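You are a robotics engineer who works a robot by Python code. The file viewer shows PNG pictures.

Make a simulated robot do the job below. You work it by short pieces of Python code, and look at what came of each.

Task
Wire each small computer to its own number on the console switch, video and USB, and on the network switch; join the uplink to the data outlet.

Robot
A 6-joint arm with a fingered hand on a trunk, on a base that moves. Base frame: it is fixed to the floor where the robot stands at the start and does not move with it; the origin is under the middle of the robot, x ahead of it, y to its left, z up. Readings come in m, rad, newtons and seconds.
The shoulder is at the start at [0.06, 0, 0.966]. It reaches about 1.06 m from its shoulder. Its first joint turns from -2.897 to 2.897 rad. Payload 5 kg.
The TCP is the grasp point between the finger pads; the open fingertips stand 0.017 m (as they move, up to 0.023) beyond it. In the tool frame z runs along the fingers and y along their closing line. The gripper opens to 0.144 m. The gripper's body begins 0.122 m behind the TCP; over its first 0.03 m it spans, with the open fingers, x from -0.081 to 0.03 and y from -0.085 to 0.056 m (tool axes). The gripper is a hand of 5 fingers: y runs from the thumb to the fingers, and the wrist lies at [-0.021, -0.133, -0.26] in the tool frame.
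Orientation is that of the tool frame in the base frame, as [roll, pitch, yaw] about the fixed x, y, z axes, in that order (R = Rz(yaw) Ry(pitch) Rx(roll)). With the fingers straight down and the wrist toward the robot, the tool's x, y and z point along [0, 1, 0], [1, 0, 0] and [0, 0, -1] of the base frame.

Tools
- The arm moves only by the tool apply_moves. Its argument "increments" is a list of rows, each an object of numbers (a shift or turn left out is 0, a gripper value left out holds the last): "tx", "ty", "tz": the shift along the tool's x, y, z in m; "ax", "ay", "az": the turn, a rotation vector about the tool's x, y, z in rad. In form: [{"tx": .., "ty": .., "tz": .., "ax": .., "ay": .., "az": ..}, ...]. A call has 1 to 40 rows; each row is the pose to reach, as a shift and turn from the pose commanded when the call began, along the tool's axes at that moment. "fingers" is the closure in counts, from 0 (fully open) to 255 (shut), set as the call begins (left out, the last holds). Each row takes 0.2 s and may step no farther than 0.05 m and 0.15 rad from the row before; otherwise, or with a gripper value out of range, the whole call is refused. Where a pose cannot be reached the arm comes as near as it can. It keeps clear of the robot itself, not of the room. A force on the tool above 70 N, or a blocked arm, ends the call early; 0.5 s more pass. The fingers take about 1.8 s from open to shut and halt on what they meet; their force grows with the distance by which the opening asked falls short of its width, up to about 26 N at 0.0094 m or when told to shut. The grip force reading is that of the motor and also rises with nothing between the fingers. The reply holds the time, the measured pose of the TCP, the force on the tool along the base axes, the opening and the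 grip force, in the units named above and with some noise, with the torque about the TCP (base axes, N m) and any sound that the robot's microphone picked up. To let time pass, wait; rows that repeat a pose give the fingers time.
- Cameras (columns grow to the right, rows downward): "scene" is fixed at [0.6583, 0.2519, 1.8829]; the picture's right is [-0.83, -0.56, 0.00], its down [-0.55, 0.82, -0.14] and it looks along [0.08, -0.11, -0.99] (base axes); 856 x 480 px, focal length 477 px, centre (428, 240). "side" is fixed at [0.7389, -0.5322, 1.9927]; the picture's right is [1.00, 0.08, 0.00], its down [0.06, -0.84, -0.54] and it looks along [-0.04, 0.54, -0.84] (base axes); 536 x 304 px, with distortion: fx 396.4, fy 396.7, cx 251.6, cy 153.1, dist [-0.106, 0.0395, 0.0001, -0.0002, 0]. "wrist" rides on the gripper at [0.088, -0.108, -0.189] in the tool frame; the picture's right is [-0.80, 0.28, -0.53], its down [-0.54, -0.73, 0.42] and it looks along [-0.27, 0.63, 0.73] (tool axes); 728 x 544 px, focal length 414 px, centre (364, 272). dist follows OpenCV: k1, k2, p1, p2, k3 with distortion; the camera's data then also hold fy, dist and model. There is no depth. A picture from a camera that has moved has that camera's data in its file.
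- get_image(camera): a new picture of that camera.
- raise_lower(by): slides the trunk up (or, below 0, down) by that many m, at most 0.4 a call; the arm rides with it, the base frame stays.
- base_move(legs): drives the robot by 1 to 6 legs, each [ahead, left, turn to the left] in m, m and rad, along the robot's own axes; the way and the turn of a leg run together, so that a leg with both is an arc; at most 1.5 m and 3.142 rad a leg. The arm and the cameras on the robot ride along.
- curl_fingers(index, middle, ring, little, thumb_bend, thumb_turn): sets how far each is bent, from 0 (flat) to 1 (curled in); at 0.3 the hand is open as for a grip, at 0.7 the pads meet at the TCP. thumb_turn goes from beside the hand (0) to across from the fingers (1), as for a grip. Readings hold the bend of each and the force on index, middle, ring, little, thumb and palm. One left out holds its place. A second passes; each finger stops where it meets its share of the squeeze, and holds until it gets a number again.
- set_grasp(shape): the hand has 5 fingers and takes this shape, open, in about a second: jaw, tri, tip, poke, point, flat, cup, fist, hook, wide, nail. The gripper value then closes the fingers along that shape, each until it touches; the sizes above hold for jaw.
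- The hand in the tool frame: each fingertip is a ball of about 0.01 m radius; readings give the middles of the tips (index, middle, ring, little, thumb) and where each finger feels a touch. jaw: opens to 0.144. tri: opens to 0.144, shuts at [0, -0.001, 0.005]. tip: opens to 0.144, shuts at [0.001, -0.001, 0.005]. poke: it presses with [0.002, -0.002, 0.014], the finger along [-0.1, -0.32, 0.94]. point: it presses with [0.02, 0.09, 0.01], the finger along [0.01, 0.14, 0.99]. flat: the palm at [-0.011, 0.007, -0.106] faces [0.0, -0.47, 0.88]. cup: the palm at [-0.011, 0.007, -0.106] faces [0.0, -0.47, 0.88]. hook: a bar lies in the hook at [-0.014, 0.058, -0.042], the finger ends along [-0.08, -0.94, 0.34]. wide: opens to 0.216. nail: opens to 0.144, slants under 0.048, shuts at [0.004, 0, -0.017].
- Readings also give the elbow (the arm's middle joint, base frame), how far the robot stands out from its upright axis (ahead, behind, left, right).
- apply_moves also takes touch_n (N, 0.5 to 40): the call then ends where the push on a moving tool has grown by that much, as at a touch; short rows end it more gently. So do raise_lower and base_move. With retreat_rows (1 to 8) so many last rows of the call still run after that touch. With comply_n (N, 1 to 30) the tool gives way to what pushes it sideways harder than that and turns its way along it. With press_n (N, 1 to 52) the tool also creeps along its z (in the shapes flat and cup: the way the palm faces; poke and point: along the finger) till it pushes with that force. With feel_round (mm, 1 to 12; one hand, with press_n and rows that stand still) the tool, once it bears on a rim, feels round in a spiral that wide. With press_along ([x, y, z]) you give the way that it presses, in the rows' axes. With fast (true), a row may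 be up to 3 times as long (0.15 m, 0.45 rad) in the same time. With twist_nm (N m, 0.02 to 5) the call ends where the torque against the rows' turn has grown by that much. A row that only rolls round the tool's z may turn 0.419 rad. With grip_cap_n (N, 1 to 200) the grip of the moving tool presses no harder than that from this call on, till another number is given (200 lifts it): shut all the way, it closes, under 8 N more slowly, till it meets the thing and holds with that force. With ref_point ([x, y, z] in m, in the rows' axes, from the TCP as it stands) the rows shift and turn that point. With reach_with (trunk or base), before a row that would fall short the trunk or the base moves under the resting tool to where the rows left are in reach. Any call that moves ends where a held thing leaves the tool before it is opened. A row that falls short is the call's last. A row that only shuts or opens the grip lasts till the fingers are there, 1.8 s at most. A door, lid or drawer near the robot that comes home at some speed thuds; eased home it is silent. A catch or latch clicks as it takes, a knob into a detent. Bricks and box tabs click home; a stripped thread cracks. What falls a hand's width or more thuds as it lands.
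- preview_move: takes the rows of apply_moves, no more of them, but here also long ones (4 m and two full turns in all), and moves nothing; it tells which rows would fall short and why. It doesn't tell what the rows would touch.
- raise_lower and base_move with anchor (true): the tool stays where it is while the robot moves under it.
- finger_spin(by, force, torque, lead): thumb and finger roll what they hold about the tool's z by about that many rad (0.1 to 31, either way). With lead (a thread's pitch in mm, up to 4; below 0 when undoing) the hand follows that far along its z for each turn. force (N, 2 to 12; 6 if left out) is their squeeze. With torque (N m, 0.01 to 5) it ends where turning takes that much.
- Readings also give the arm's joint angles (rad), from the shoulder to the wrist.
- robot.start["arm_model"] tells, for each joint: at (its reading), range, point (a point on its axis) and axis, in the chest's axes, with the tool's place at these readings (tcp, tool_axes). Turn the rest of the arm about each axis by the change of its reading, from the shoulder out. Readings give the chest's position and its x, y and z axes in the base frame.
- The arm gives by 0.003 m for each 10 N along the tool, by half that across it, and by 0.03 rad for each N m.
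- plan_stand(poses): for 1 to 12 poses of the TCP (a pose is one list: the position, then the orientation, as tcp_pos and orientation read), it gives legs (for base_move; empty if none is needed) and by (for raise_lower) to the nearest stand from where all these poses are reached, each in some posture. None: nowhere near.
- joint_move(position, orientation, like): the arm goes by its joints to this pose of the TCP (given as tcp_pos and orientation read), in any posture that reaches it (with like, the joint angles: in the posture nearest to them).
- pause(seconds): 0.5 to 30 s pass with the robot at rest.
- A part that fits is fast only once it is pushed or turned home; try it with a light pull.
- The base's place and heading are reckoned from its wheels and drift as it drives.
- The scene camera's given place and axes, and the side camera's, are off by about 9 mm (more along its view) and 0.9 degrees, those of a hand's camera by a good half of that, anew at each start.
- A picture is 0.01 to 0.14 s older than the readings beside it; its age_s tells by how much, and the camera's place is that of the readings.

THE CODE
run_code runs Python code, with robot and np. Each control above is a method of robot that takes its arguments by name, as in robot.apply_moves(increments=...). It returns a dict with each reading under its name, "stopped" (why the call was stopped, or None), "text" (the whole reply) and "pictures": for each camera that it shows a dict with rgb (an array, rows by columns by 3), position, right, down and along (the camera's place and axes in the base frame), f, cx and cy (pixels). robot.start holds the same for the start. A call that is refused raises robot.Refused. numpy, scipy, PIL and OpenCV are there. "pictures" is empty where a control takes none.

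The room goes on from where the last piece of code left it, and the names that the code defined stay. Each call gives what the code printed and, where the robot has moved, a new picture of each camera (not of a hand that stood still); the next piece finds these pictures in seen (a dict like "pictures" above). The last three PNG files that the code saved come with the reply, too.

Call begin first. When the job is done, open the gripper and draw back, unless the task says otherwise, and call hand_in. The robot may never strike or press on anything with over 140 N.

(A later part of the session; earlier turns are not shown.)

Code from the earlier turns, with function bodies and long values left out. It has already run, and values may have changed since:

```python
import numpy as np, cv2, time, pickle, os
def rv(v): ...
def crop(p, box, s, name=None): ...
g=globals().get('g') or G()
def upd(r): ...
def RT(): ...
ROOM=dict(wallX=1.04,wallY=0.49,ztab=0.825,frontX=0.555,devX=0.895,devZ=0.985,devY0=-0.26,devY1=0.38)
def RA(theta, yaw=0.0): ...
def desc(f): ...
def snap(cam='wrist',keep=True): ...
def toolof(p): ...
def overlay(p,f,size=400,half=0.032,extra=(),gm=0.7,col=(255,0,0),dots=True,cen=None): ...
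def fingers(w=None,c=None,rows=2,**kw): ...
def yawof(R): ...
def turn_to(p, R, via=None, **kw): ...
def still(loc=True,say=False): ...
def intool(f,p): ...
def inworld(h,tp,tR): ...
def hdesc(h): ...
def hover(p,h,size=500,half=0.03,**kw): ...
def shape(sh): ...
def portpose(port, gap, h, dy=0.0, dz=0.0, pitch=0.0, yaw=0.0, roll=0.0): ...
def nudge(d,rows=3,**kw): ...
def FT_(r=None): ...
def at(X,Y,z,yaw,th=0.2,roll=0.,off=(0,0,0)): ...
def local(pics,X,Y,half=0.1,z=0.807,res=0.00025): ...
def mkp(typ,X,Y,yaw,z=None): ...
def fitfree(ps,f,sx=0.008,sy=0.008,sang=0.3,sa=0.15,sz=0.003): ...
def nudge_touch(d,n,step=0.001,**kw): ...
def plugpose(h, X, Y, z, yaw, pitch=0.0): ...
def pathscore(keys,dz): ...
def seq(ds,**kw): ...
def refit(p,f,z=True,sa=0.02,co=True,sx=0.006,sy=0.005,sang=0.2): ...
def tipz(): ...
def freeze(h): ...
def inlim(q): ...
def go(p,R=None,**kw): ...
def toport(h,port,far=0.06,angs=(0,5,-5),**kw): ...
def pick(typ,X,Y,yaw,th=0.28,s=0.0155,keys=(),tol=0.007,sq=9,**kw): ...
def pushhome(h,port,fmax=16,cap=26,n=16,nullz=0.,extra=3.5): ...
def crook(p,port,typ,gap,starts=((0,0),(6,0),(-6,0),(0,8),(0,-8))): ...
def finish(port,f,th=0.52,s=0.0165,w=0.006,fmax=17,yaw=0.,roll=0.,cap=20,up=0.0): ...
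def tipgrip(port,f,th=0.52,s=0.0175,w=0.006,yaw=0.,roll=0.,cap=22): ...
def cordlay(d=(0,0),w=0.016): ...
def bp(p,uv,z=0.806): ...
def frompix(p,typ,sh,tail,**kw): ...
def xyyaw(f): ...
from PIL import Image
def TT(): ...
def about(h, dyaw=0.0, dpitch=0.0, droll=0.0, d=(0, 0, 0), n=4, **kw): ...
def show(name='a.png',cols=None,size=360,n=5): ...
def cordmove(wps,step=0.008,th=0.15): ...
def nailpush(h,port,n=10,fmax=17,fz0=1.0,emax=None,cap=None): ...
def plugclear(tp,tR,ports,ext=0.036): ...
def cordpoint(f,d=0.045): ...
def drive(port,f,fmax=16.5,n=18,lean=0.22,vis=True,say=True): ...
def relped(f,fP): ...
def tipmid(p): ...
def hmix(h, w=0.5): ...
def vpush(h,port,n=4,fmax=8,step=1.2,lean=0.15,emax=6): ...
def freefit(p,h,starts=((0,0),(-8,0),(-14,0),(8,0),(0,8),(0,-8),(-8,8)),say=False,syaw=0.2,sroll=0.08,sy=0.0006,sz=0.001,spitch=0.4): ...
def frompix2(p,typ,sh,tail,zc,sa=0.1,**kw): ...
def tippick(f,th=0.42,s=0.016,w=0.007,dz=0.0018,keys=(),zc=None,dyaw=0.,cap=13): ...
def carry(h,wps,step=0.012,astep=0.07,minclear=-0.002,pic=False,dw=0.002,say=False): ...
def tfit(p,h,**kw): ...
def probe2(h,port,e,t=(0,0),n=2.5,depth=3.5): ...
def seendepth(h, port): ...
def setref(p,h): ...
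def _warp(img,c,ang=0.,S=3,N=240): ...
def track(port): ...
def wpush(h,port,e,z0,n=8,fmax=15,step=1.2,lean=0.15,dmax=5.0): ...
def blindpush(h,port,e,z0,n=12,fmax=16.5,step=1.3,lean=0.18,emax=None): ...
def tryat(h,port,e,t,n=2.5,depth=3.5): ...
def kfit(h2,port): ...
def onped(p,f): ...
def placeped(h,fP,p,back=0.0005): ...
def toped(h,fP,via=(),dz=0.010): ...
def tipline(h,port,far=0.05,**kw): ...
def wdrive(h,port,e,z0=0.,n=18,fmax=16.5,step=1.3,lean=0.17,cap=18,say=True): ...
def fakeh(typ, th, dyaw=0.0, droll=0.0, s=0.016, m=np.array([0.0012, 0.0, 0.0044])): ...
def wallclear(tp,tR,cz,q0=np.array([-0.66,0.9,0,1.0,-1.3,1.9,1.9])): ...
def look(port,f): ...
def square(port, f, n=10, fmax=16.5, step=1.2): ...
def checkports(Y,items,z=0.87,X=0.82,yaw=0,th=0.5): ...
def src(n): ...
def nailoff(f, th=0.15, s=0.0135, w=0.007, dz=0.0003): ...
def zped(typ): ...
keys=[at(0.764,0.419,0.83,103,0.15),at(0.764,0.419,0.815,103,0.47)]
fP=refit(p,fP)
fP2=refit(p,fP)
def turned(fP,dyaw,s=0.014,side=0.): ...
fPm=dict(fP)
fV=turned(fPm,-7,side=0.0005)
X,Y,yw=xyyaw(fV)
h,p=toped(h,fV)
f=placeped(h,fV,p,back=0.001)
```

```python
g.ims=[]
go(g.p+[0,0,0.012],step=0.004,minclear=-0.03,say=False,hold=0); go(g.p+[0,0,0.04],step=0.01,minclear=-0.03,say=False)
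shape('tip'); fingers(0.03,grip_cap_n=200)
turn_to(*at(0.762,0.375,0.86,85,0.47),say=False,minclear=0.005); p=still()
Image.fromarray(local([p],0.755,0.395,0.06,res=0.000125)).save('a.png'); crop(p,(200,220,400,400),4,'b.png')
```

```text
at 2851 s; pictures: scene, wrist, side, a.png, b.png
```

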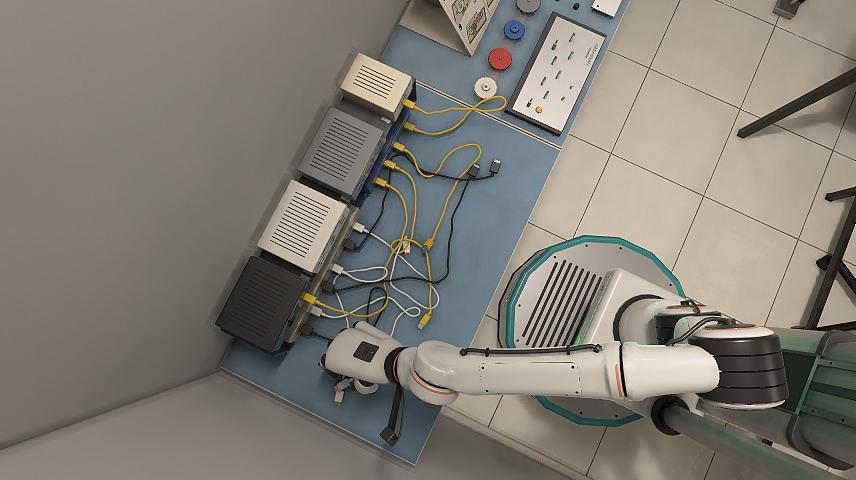

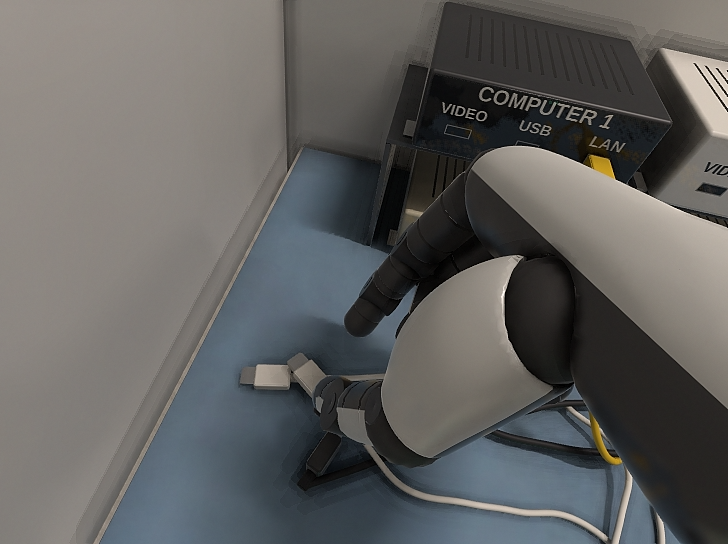

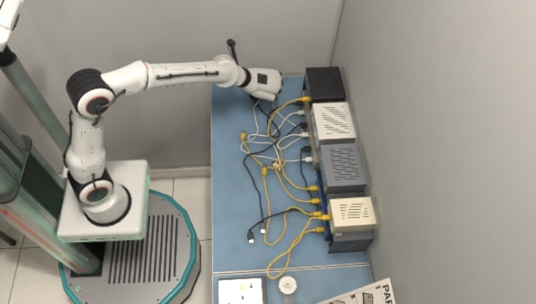

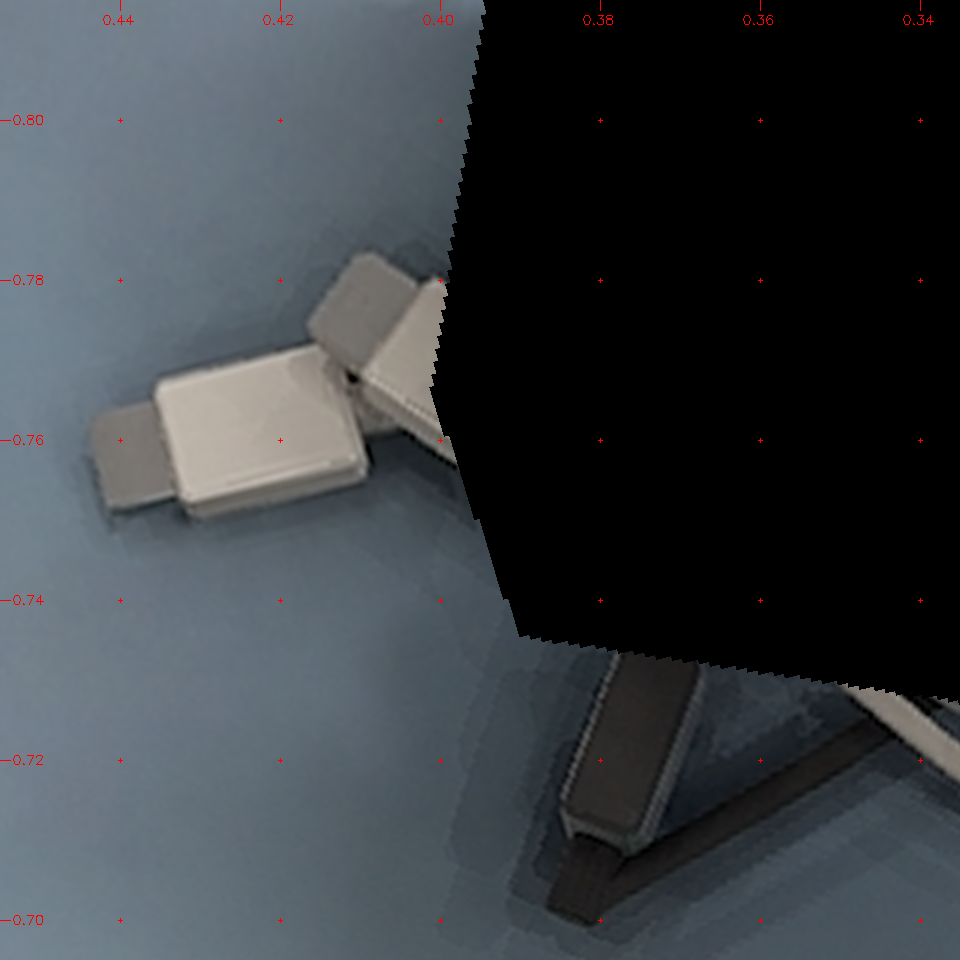

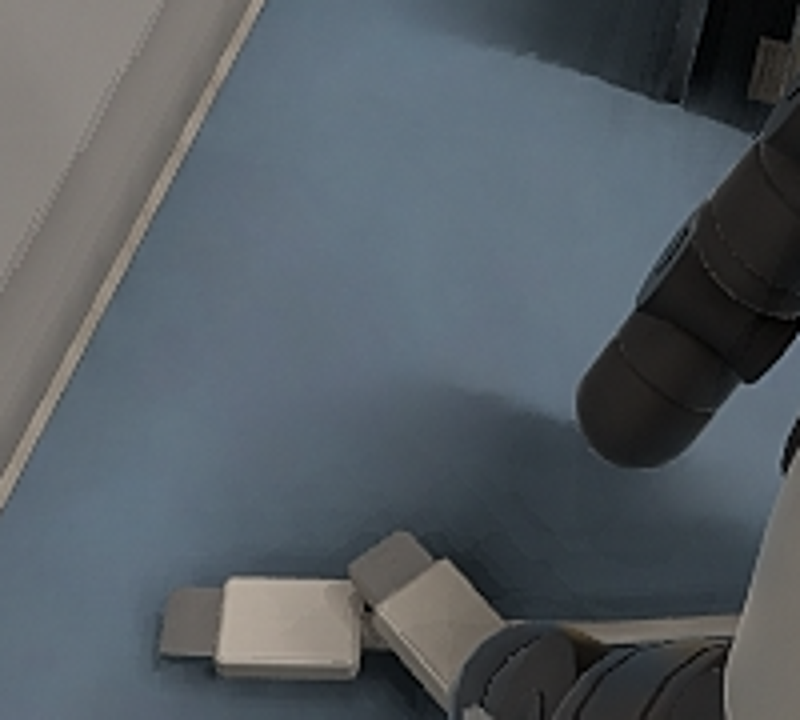

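```python
print(src('fitfree'))
g.ims=[]; ps=[]
for X,Y,yw in ((0.725,0.365,85),(0.735,0.368,58)):
    turn_to(*at(X,Y,0.86,yw,0.47),say=False,minclear=0.005); ps.append(still())
f0=mkp('W',0.771,0.404,55,z=0.811); f=fitfree(ps,f0); print(desc(f))
g.ims=[overlay(q,f,600,0.04) for q in ps]; show(size=600)
```

```text
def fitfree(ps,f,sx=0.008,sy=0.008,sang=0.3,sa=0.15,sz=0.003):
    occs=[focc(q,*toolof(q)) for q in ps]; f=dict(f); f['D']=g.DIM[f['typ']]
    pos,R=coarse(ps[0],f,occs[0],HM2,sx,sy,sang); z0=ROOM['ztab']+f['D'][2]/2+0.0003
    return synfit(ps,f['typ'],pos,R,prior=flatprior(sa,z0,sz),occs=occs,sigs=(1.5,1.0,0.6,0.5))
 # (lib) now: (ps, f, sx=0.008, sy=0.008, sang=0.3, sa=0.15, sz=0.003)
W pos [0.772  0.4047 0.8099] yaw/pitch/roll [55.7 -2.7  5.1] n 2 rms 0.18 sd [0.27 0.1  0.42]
at 2854 s; pictures: scene, wrist, side, a.png
```

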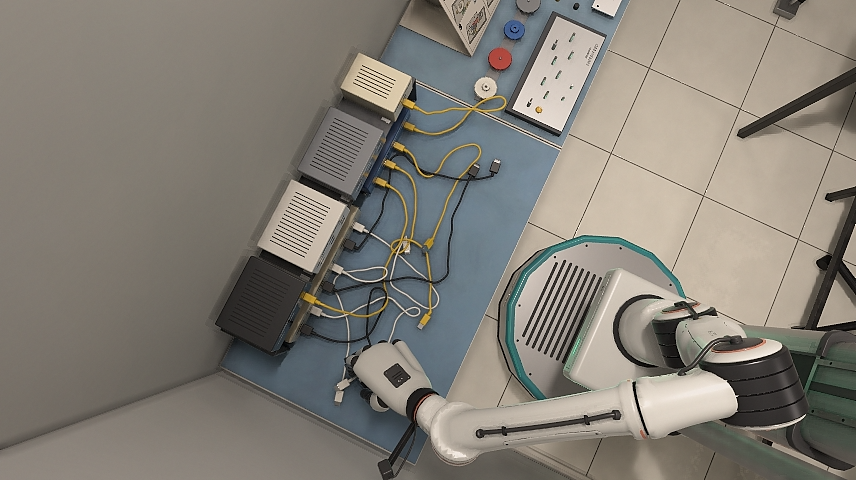

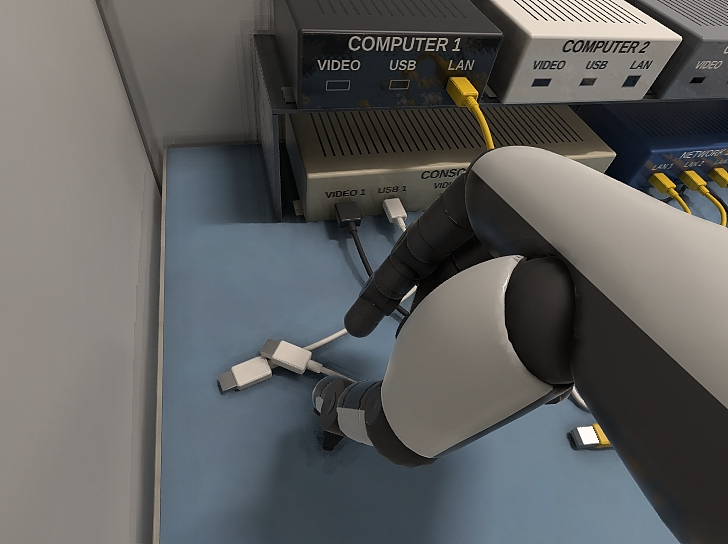

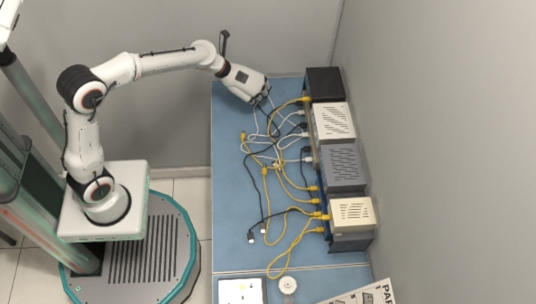

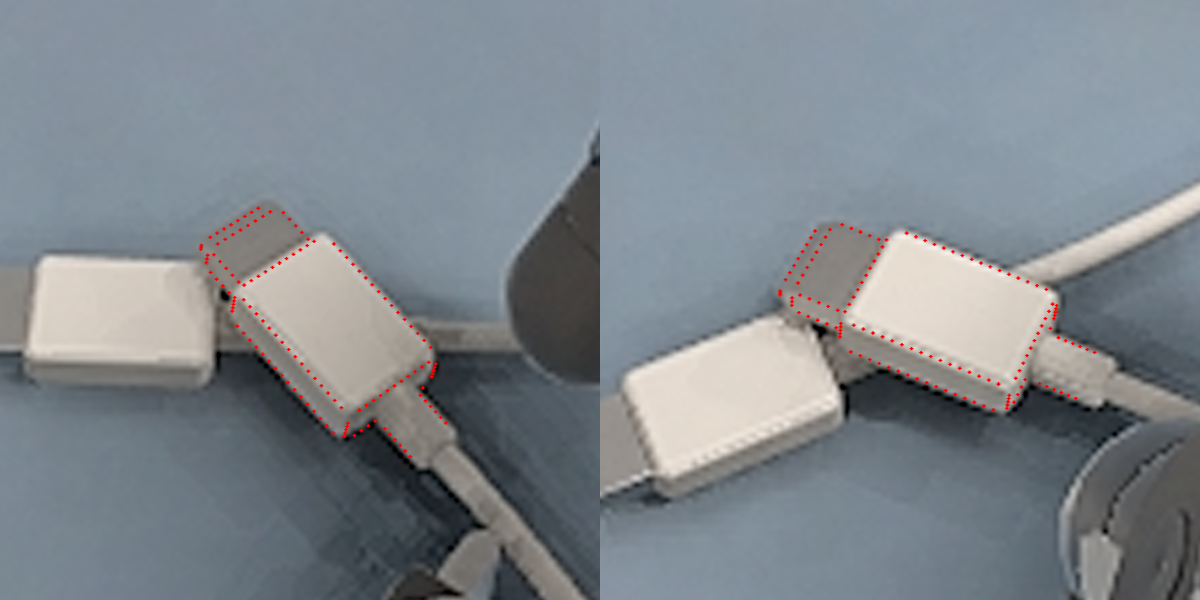

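```python
g.ims=[]
h=tippick(f,th=0.47,s=0.016,dz=0.0015,zc=0.8099,cap=6); show(size=450)
```

```text
hover W pos [0.7719 0.4041 0.8099] yaw/pitch/roll [56.3 -0.6  0.6] n 1 rms 0.19 sd [0.29 0.27 0.3 ] moved 0.0005 0.09
t 2860.1 p [0.6991, 0.4951, 0.8186] o [-3.135, -0.47, 1.125] F [-0.2, 0.8, 1.3] w 0.0223 ff [0.0, 0.0, 0.0, 0.0, 0.9, 0.0] q [-0.733, 0.365, 0.0, 1.742, -1.134, 0.756, 1.946] stop stopped in row 6: the force on the tool changed by as much as was asked; the commanded pose now lies on the row's line, as far along as the tool got
  pinch err [ 1.  -0.5  2.4] t 2860.6 ballz [12.9 14.3] touch-tip [None, [-8.0, -2.0, 13.7]] ff 0.0 0.9 F [0.  0.2 1.4] w 0.0218
  pinch err [ 0.6 -1.1  2.3] t 2862.2 ballz [11.8 13.2] touch-tip [None, [-9.0, -1.4, 11.9]] ff 0.0 3.7 F [ 1.2 -1.4  3.8] w 0.0241
  pinch err [ 0.1 -0.8  2.2] t 2863.7 ballz [13.  13.2] touch-tip [None, [-8.2, -0.5, 12.0]] ff 0.0 8.7 F [ 1.8 -1.8  7.8] w 0.0212
open  W tilt 25.4 yaw 1.0 roll 0.6 pinch(mm) [-16.7  -0.9   3.9] tip [21.6 -0.5 19.6] rms 0.19 sd [0.21 0.12 0.29 1.31 1.6  0.95]
  shut t 2865.7 ballz [11.1 12. ] touch-tip [[0.2, -8.1, -0.5], [-5.1, 2.2, 6.5]] ff 5.9 14.2 F [-2.2  0.   8.9] w 0.0038
  up   t 2867.0 ballz [14.1 14.4] touch-tip [[-0.4, -7.2, -1.3], [0.8, 9.4, -0.3]] ff 6.0 6.2 F [ 0.6 -0.2 -1.1] w 0.0027
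held  W tilt 24.4 yaw -4.2 roll 1.7 pinch(mm) [-16.    0.7   4.2] tip [21.1 -1.3 19.2] rms 0.25 sd [0.27 0.32 0.47 1.68 1.7  1.04] t 2868.2 ballz [14.1 14.4] touch-tip [[-0.1, -7.0, -1.8], [0.1, 9.1, -0.1]] ff 6.1 6.1 F [-0.1 -0.1 -0.2] w 0.0027 [0.0012, 0.0162, 0.0069] [-0.0006, -0.0158, 0.0058]
   pinch in plug [-15.2  -0.    3.1]
at 2868 s; pictures: scene, wrist, side, a.png
```

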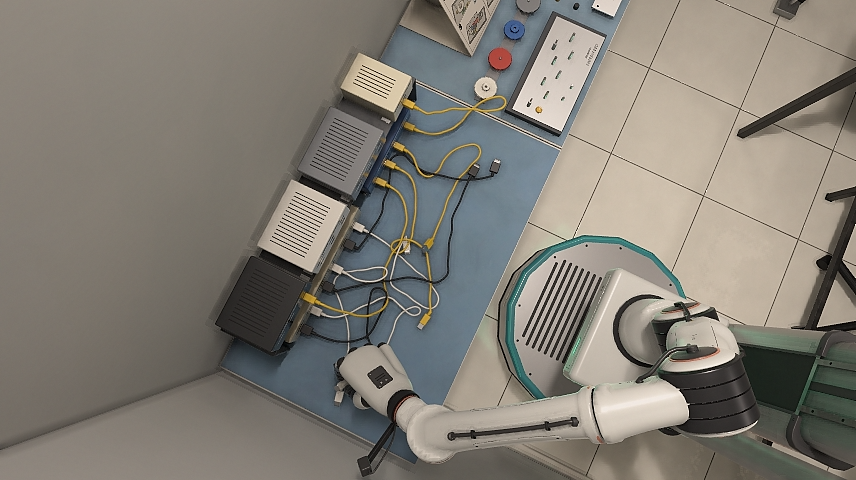

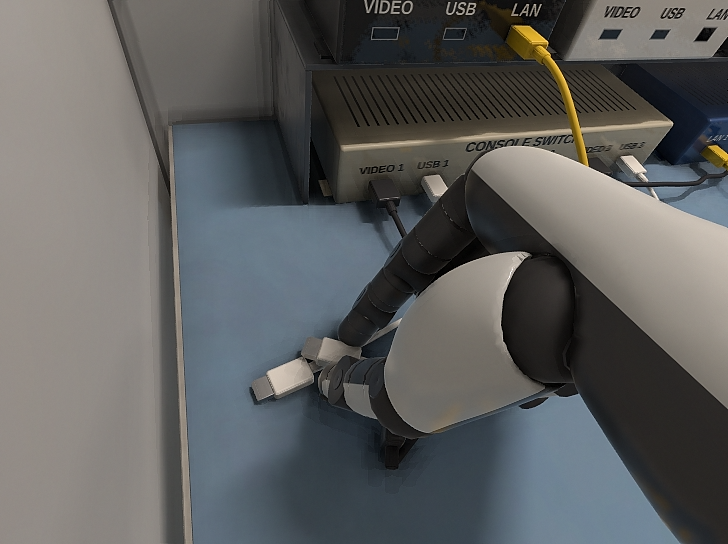

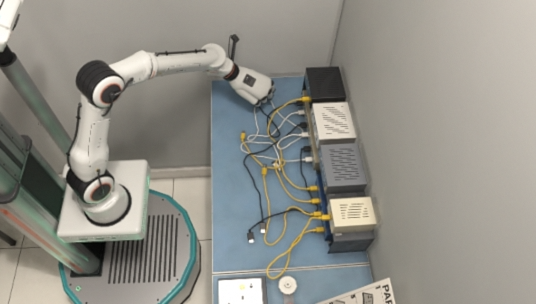

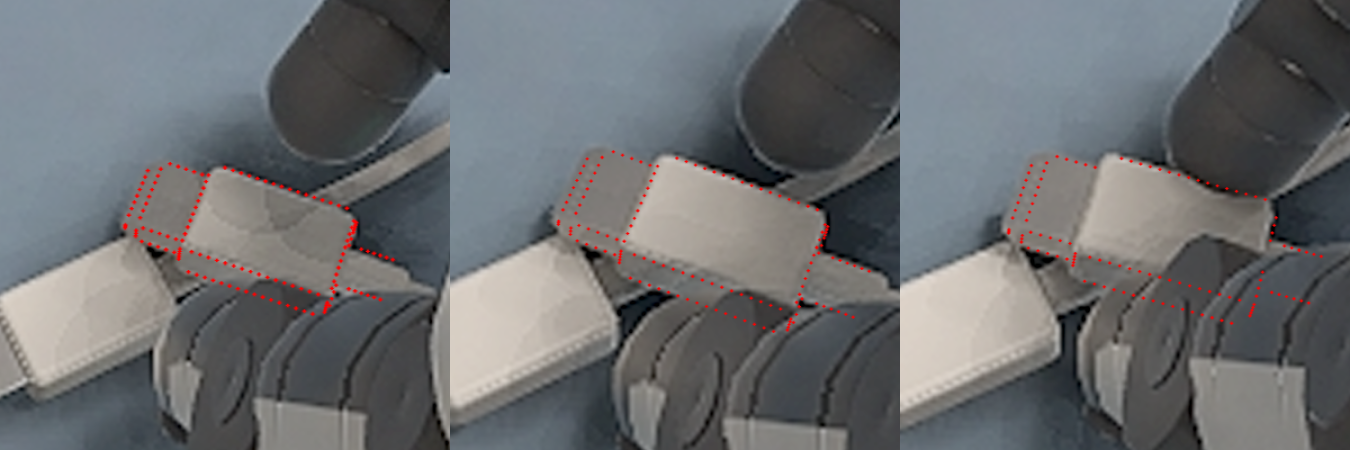

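```python
g.ims=[]; g.pedh=0.0096
fP=mkp('Y',0.668,0.2074,79)
h['h0']={k:v for k,v in h.items() if k!='h0'}
h=carry(h,[(0.772,0.404,0.84,56),(0.745,0.35,0.865,65),(0.70,0.27,0.88,75),(0.66,0.19,0.865,80),(0.655,0.175,0.845,80),(0.672,0.228,0.835,79)],step=0.008,astep=0.05,dw=0.01,say=True); print(g.lost)
p=still(); h1=freefit(p,h,starts=((0,0),(6,0),(-6,0))); print(hdesc(h1)); fP=refit(p,fP); print(desc(fP),fP['moved']); g.ims=[hover(p,h1),overlay(p,fP,500,0.04)]; show(size=500)
```

```text
[0.772, 0.404, 0.84, 56.0] t 2869.5 ballz [42.3 41.5] touch-tip [[-0.8, -7.3, -0.7], [1.3, 9.0, 0.1]] ff 6.1 6.0 F [-0.2 -0.6  0. ] w 0.0027
  [0.745, 0.35, 0.865, 65.0] t 2871.7 ballz [66.5 65.8] touch-tip [[0.8, -6.6, -1.2], [0.9, 9.3, 0.4]] ff 6.0 6.0 F [-0.3 -0.6 -0.5] w 0.0027
  [0.7, 0.27, 0.88, 75.0] t 2874.7 ballz [82.3 81.6] touch-tip [[-0.1, -7.2, -0.8], [0.5, 9.3, 0.1]] ff 5.9 6.1 F [0.6 0.2 0. ] w 0.0027
  [0.66, 0.19, 0.865, 80.0] t 2877.6 ballz [67.2 66.4] touch-tip [[-0.8, -8.0, -1.7], [0.2, 8.9, 0.7]] ff 6.1 6.1 F [ 0.1  0.7 -0.5] w 0.0027
  [0.655, 0.175, 0.845, 80.0] t 2879.4 ballz [47.8 47.3] touch-tip [[-0.6, -7.4, -1.1], [0.9, 9.0, 0.4]] ff 6.0 6.1 F [-0.4  0.9 -0.6] w 0.0027
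  [0.672, 0.228, 0.835, 79.0] t 2881.4 ballz [36.8 36.1] touch-tip [[-0.6, -7.0, -0.4], [-0.6, 8.8, 0.4]] ff 6.0 6.1 F [-0.6 -0.2 -0.2] w 0.0027
False
W tilt 18.9 yaw -3.4 roll 4.8 pinch(mm) [-16.3   0.7   4.5] tip [22.5 -1.2 17.5] rms 0.28 sd [0.27 0.36 0.57 1.91 1.39 0.85]
Y pos [0.6738 0.2127 0.8059] yaw/pitch/roll [86.8 -0.  -0. ] n 1 rms 0.17 sd [1.54 1.08 0.3 ] (np.float64(0.007918330610375128), 0.13546994959401376)
at 2882 s; pictures: scene, wrist, side, a.png
```

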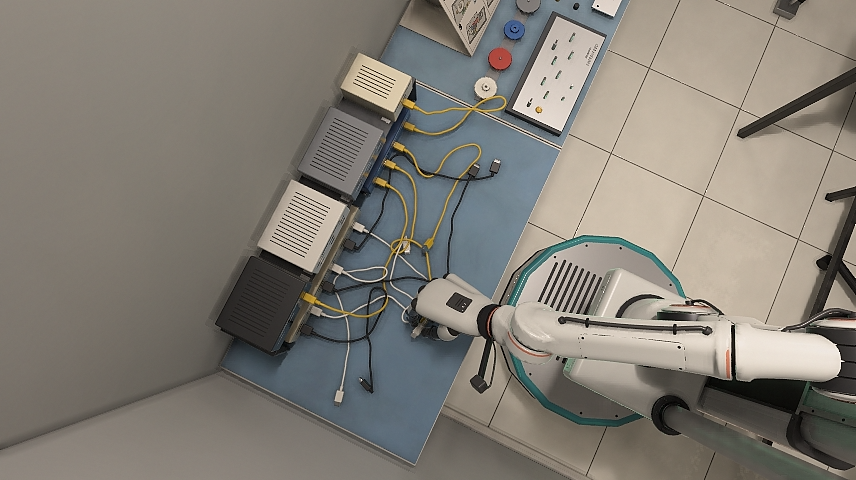

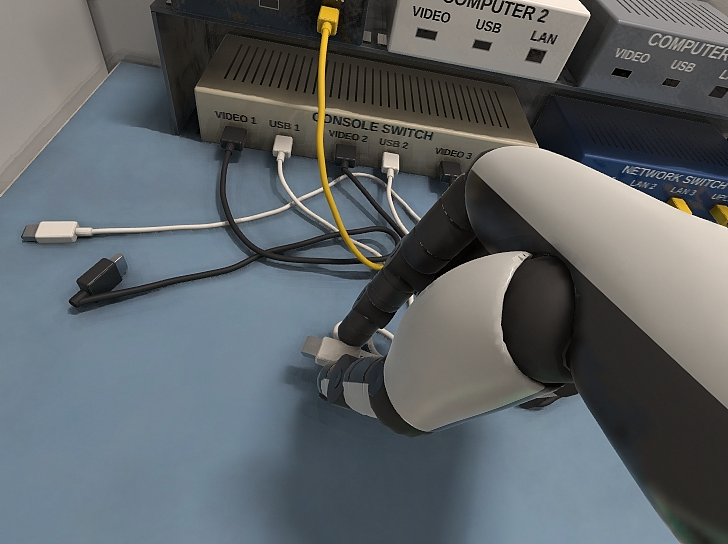

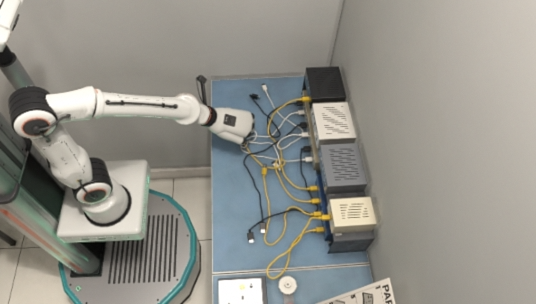

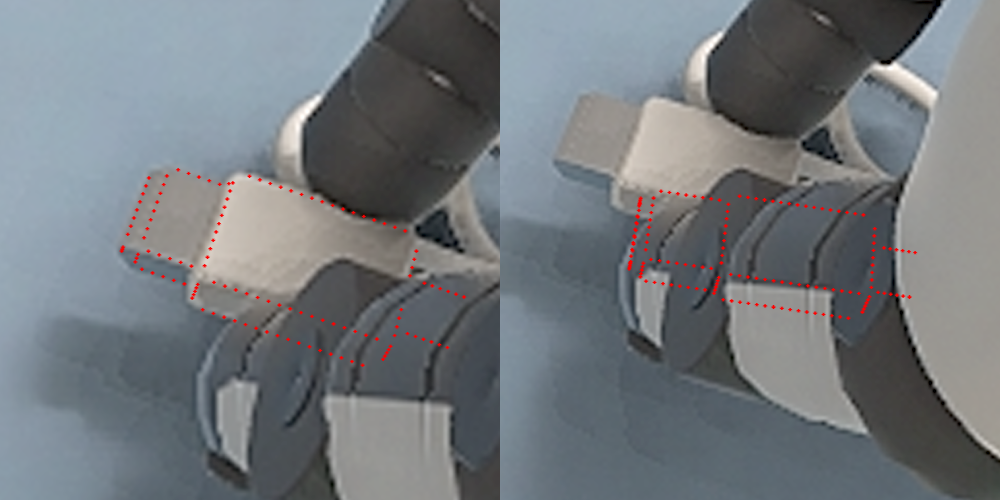

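```python
g.ims=[]
h=carry(h,[(0.645,0.185,0.84,79)],step=0.008,astep=0.05,dw=0.01); p=still()
fP=refit(p,mkp('Y',0.668,0.2074,79)); print(desc(fP),fP['moved']); g.ims=[overlay(p,fP,600,0.06)]; show(size=600)
```

```text
[0.645, 0.185, 0.84, 79.0] t 2883.7 ballz [43.3 42.4] touch-tip [[-0.5, -7.8, 0.3], [-0.6, 9.3, 0.6]] ff 6.3 6.3 F [-0.5  1.  -0.6] w 0.0011
Y pos [0.6685 0.2065 0.8059] yaw/pitch/roll [83.2  0.6 -0. ] n 1 rms 1.29 sd [0.19 0.13 0.27] (np.float64(0.0009720148198341316), 0.07361839252707517)
at 2884 s; pictures: scene, wrist, side, a.png
```

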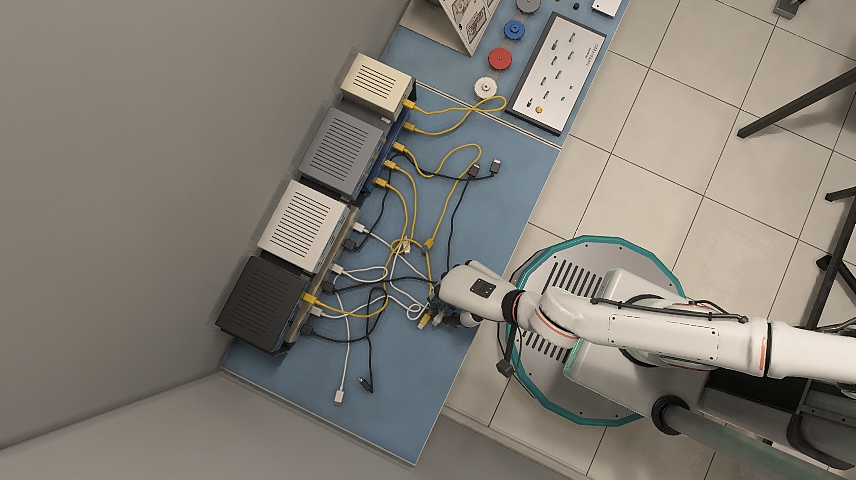

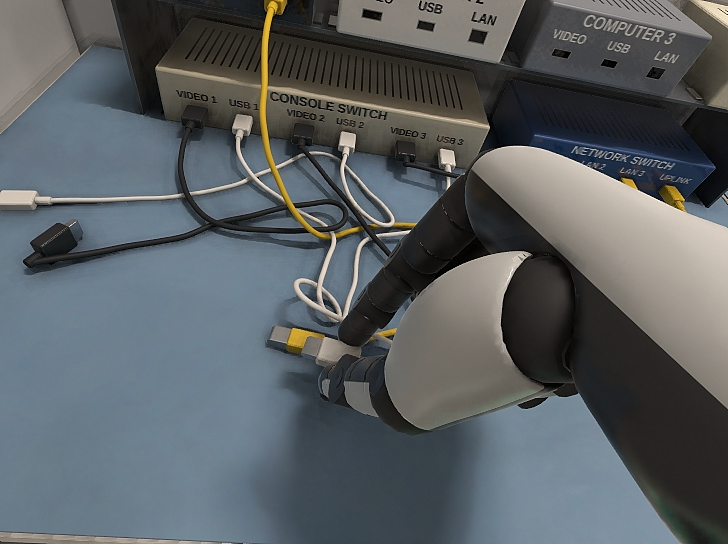

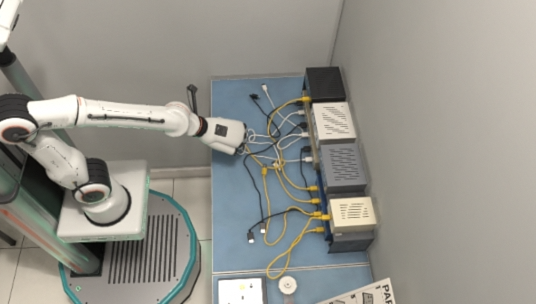

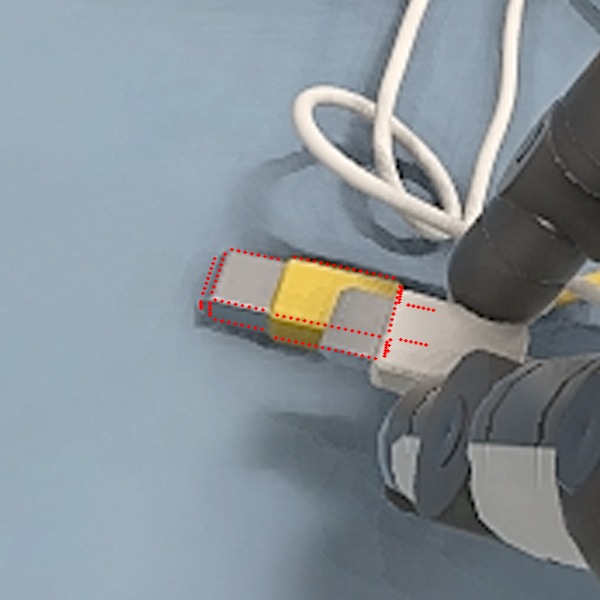

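```python
def anvil(h,fP,th=0.47,s=0.016,dz=0.0005,light=2.5,cap=13,dyaw=0.,droll=0.):
    # the plug stays in the pads; it is rested on the rest, and the pads slide down to its middle
    R=RA(th,yawof(fP['R'])+dyaw); R=rv(fP['R'][:,0]*droll)@R; zc=zped(h['typ']); c=fP['pos']-fP['R'][:,0]*(s-0.001); c[2]=zc+dz
    m=tipmid(dict(tips=np.array(g.r['fingertips']))); tp=c-R@m
    go(tp+[0,0,0.02],R,step=0.006,astep=0.05,minclear=-0.01,say=False); go(tp+[0,0,0.010],R,step=0.003,minclear=-0.02,say=False,touch_n=3)
    p=still(); a,A=toolof(p); e=a+A@tipmid(p)-c; print('above',(e*1000).round(1),tipz()); nudge(RT().T@(-e*[1,1,0]))
    nudge_touch([0,0,-e[2]+0.002],1.5); upd(robot.pause(seconds=0.5)); print('touch',tipz()); g.ims.append(hover(snap(keep=False),h))
    fingers(c=255,rows=3,grip_cap_n=light); g.cap=light; print('light',tipz())
    for it in range(6):
        p=still(); a,A=toolof(p); e=a+A@tipmid(p)-c; print('  err',(fP['R'].T@e*1000).round(1),tipz())
        if e[2]<0.0005 or FT_()[2]>9: break
        seq([(0,0,-min(2.0,e[2]*1000+0.3))]*3)
    f=dict(h); f.pop('h0',None); f=inworld(f,a,A); f['R']=rv([0,0,yawof(f['R'])-yawof(fP['R'])])@fP['R']; f['pos'][2]=zc
    f=onped(p,f); h0=intool(f,p); h0.pop('h0',None); print('seated',hdesc(h0)[:90],relped(f,fP)); g.ims.append(hover(p,h0))
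    fingers(c=255,rows=3,grip_cap_n=5); go(g.p+[0,0,0.008],step=0.002,minclear=-0.03,say=False); fingers(c=255,rows=3,grip_cap_n=cap); g.cap=cap
    p=still(); h=dict(h0); h['h0']=h0; h=freefit(p,h,starts=((0,0),(4,0)),spitch=0.05,sz=0.0005,sroll=0.04); print('held ',hdesc(h),tipz(),g.r['fingertips'][0],g.r['fingertips'][4]); g.ims.append(hover(p,h)); g.lastp=p
    print('   pinch in plug',(h['R'].T@(tipmid(p)-h['pos'])*1000).round(1)); h['m']=tipmid(p)
    return freeze(h)
g.ims=[]; fP=mkp('Y',0.668,0.2072,79.5); h1['h0']=h['h0']
h=anvil(h1,fP); show(size=450)
```

```text
above [ 2.  -0.3  9.6] t 2887.5 ballz [24.7 24.1] touch-tip [[-0.5, -7.9, -0.4], [0.7, 8.9, 0.5]] ff 6.2 6.3 F [-0.  -0.5 -0.1] w 0.0009
touch t 2891.0 ballz [17.1 17.9] touch-tip [[-0.7, -6.8, -1.0], [2.1, 9.2, 0.4]] ff 6.2 6.8 F [-0.   0.2  1. ] w 0.0009
light t 2891.7 ballz [17.1 17.9] touch-tip [[-0.7, -5.6, -0.8], [0.1, 8.6, 0.5]] ff 6.2 6.8 F [-0.8  0.1  1.2] w 0.0009
  err [0.4 0.9 4. ] t 2892.2 ballz [17.3 19.2] touch-tip [[0.4, -7.3, -1.4], [-0.1, 8.9, 1.1]] ff 6.3 6.5 F [-0.3  0.   0.9] w 0.0031
  err [0.9 1.  2.9] t 2893.8 ballz [16.4 16.1] touch-tip [[-0.2, -7.4, -0.6], [-0.1, 9.0, 0.1]] ff 5.9 6.9 F [-1.1 -0.6  4.3] w 0.0035
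  err [0.6 1.3 2.2] t 2894.9 ballz [15.6 15.3] touch-tip [[-0.4, -7.7, -0.2], [0.4, 9.2, 0.1]] ff 6.3 7.1 F [-1.  -0.5  6.3] w 0.0035
  err [-0.6  1.5  1.5] t 2896.2 ballz [16.  16.6] touch-tip [[-0.7, -8.1, 0.2], [1.9, 9.7, 1.0]] ff 6.4 7.8 F [-1.7  0.9  7.1] w 0.0052
  err [-0.3  1.3  0.2] t 2897.4 ballz [13.1 13.7] touch-tip [[0.3, -7.0, 0.0], [2.4, 9.1, -0.4]] ff 6.5 8.2 F [-1.7  0.5  8.3] w 0.0053
seated W tilt 26.4 yaw -4.0 roll 1.9 pinch(mm) [-17.    1.4   1.2] tip [22.8 -0.4 17.7] rms 0.27  on rest: along 1.1 side 1.4 up 8.5 dyaw 4.0
held  W tilt 26.2 yaw -9.5 roll 1.9 pinch(mm) [-15.9   1.6   2.2] tip [21.3 -2.7 18. ] rms 0.22 sd [0.19 0.25 0.38 1.29 1.36 0.87] t 2900.9 ballz [17.6 18.5] touch-tip [[-0.4, -7.0, -0.4], [0.8, 6.9, 0.3]] ff 8.8 9.0 F [ 0.1 -0.4  0.2] w 0.002 [0.0006, 0.0163, 0.0069] [-0.0012, -0.0141, 0.005]
   pinch in plug [-16.    0.    1.2]
at 2901 s; pictures: scene, wrist, side, a.png
```

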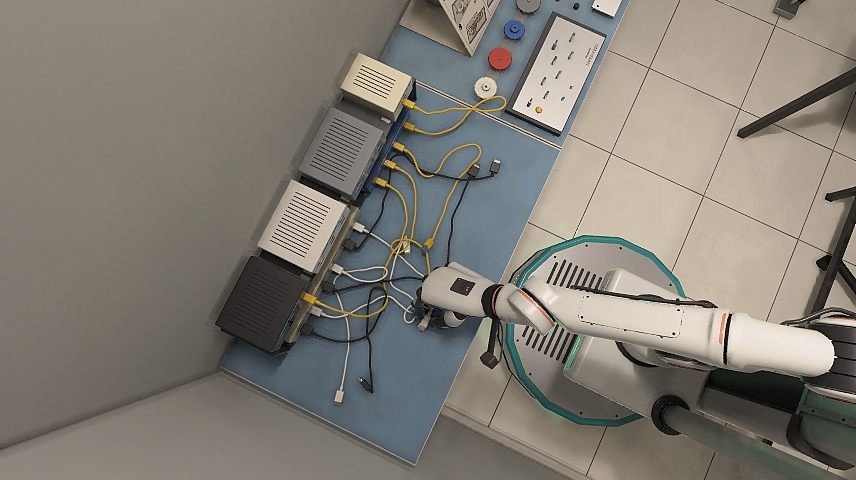

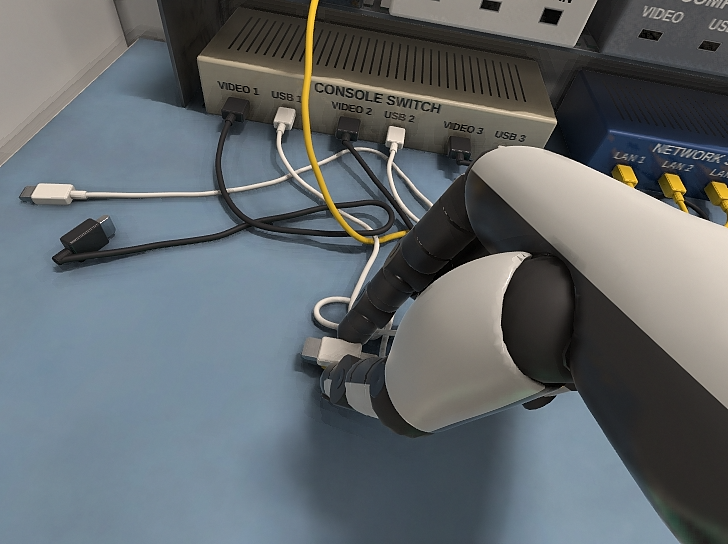

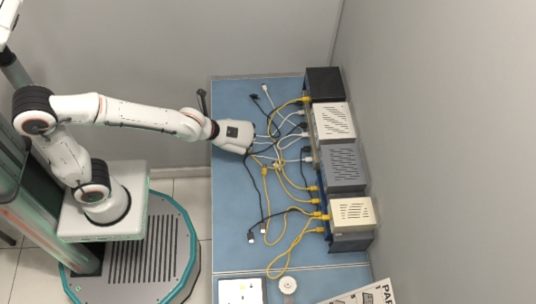

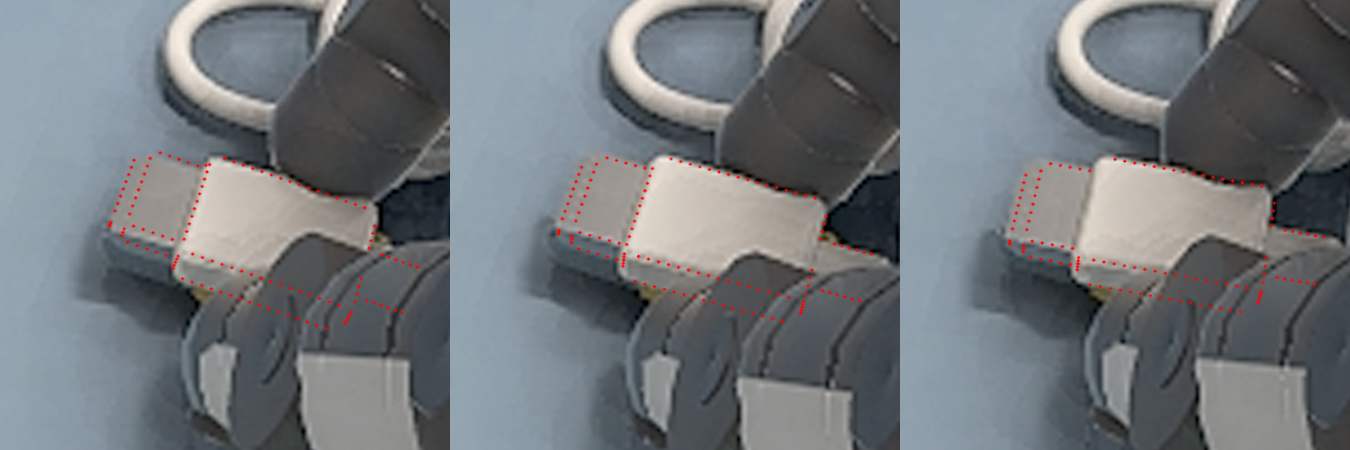

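```python
g.ims=[]; port='C1U'
for yw,ro in ((0,0),(0.03,0.02),(0.05,0.035)):
    tp,tR=portpose(port,-0.012,h,yaw=yw,roll=ro); print(yw,ro,[wallclear(tp,tR,cz) for cz in (0.97,1.05,1.12)])
h=carry(h,[(0.672,0.225,0.85,79),(0.68,0.26,0.89,70)],step=0.008,astep=0.05,dw=0.01)
p=still(); h1=tfit(p,h); print(hdesc(h1)[:90]); g.ims.append(hover(p,h1))
fingers(c=255,rows=4,grip_cap_n=17); g.cap=17; p=still(); h1=tfit(p,h1); print(hdesc(h1)[:90],tipz(),g.r['fingertips'][0],g.r['fingertips'][4],g.r['bend'],g.r['finger_force']); g.ims.append(hover(p,h1)); show(size=450)
```

```text
0 0 [(0.0254, 0.19, 0.22, 0.0004, 'j6', 0.0318), (0.0, 0.33, 0.36, -0.0072, 'j6', 0.0232), (0.0, 0.48, 0.51, -0.0072, 'j6', 0.0232)]
0.03 0.02 [(0.0126, 0.23, 0.26, 0.0046, 'j6', 0.0249), (0.0, 0.51, 0.54, 0.0016, 'j6', 0.0218), (0.0, 0.6, 0.64, 0.0016, 'j6', 0.0218)]
0.05 0.035 [(0.0, 0.25, 0.28, 0.0079, 'j6', 0.0207), (0.0, 0.59, 0.62, 0.0079, 'j6', 0.0207), (0.0, 0.67, 0.71, 0.0079, 'j6', 0.0207)]
  [0.68, 0.26, 0.89, 70.0] t 2904.3 ballz [90.7 90.8] touch-tip [[0.2, -7.1, -0.8], [-0.7, 7.5, -0.1]] ff 9.5 9.7 F [-0.4  0.3  0.1] w 0.0033
W tilt 20.6 yaw -8.9 roll 3.5 pinch(mm) [-16.5   2.4   2.6] tip [23.  -1.8 16.6] rms 0.26 
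W tilt 20.2 yaw -8.6 roll 3.6 pinch(mm) [-16.8   1.9   2. ] tip [23.6 -2.1 16. ] rms 0.24  t 2906.2 ballz [90.9 90.7] touch-tip [[-0.9, -7.9, -0.6], [0.6, 8.4, 0.1]] ff 9.8 9.9 F [-0.3  0.4 -0.3] w 0.0029 [0.0017, 0.0169, 0.0071] [0.0002, -0.0148, 0.0056] [0.64, 1.0, 1.0, 1.0, 0.69, 1.0] 8.2
at 2906 s; pictures: scene, wrist, side, a.png
```

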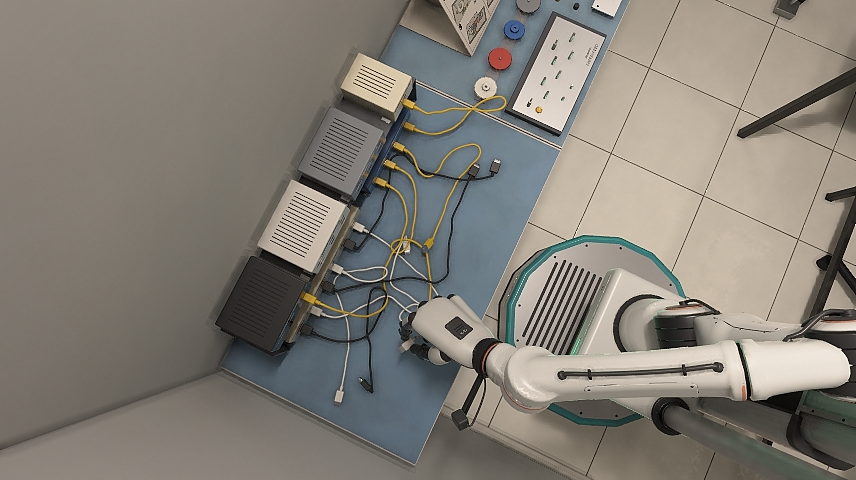

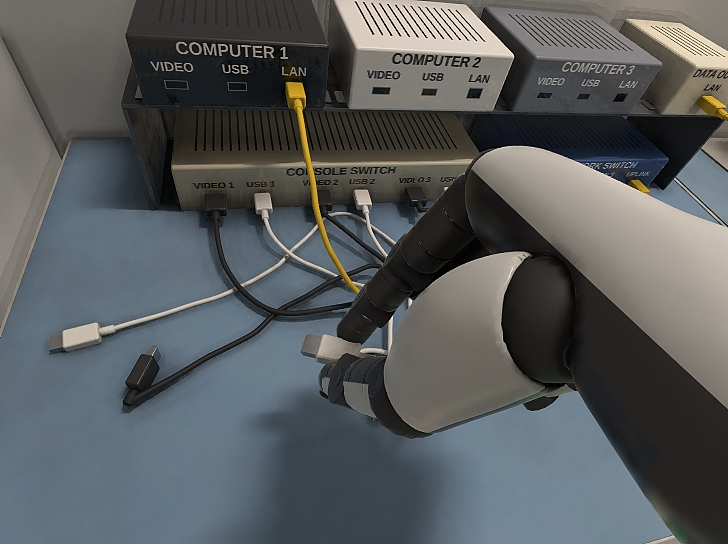

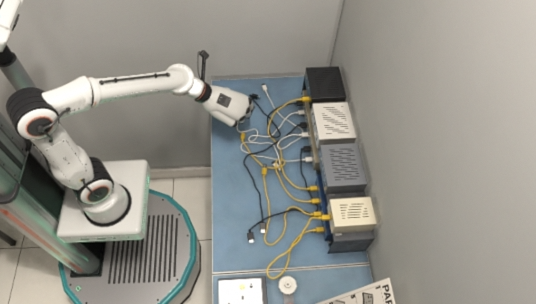

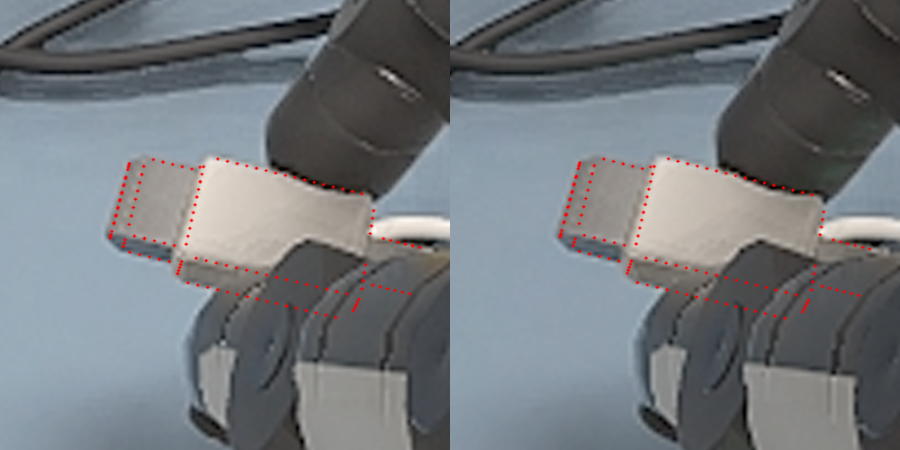

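```python
g.ims=[]; port='C2U'
h1['h0']=h['h0']; hm=hmix(h1,0.45); hm['h0']={k:v for k,v in hm.items() if k!='h0'}; h=hm; print(hdesc(h)[:90])
wps=[(0.69,0.22,0.94,55),(0.74,0.16,0.96,25),(0.81,0.135,0.945,3)]
keys=[plugpose(h,*w) for w in wps]+[portpose(port,-0.012,h)]
print([(z,round(pathscore(keys,z-g.cp[2]),2)) for z in (0.9,0.95,1.0,1.05,1.1)])
h=carry(h,wps[:2],step=0.008,astep=0.05,dw=0.01); print(g.lost)
upd(robot.raise_lower(by=float(1.05-g.cp[2]),anchor=True))
h=carry(h,wps[2:],step=0.008,astep=0.05,dw=0.01); print(g.lost)
p=still(); h1=tfit(p,h); print(hdesc(h1)[:90]); g.ims.append(hover(p,h1)); g.ims.append(hover(p,h)); show(size=450)
```

```text
W tilt 22.9 yaw -9.1 roll 2.8 pinch(mm) [-16.9   2.5   1.6] tip [23.3 -1.7 16.8] rms 0.24 
[(0.9, 0.27), (0.95, 0.3), (1.0, 0.33), (1.05, 0.31), (1.1, 0.28)]
  [0.74, 0.16, 0.96, 25.0] t 2911.7 ballz [161.  161.2] touch-tip [[-0.8, -5.5, -1.1], [1.3, 7.7, 0.5]] ff 9.9 9.9 F [-0.5  0.2 -0.1] w 0.0014
False
  [0.81, 0.135, 0.945, 3.0] t 2916.9 ballz [143.8 144.6] touch-tip [[-0.3, -6.8, -2.0], [0.6, 9.2, 2.4]] ff 11.5 11.6 F [ 0.8 -1.1 -0.9] w 0.0029
False
W tilt 19.0 yaw -7.8 roll 4.1 pinch(mm) [-16.5   1.6   2.7] tip [23.2 -2.1 16. ] rms 0.60
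at 2917 s; pictures: scene, wrist, side, a.png
```

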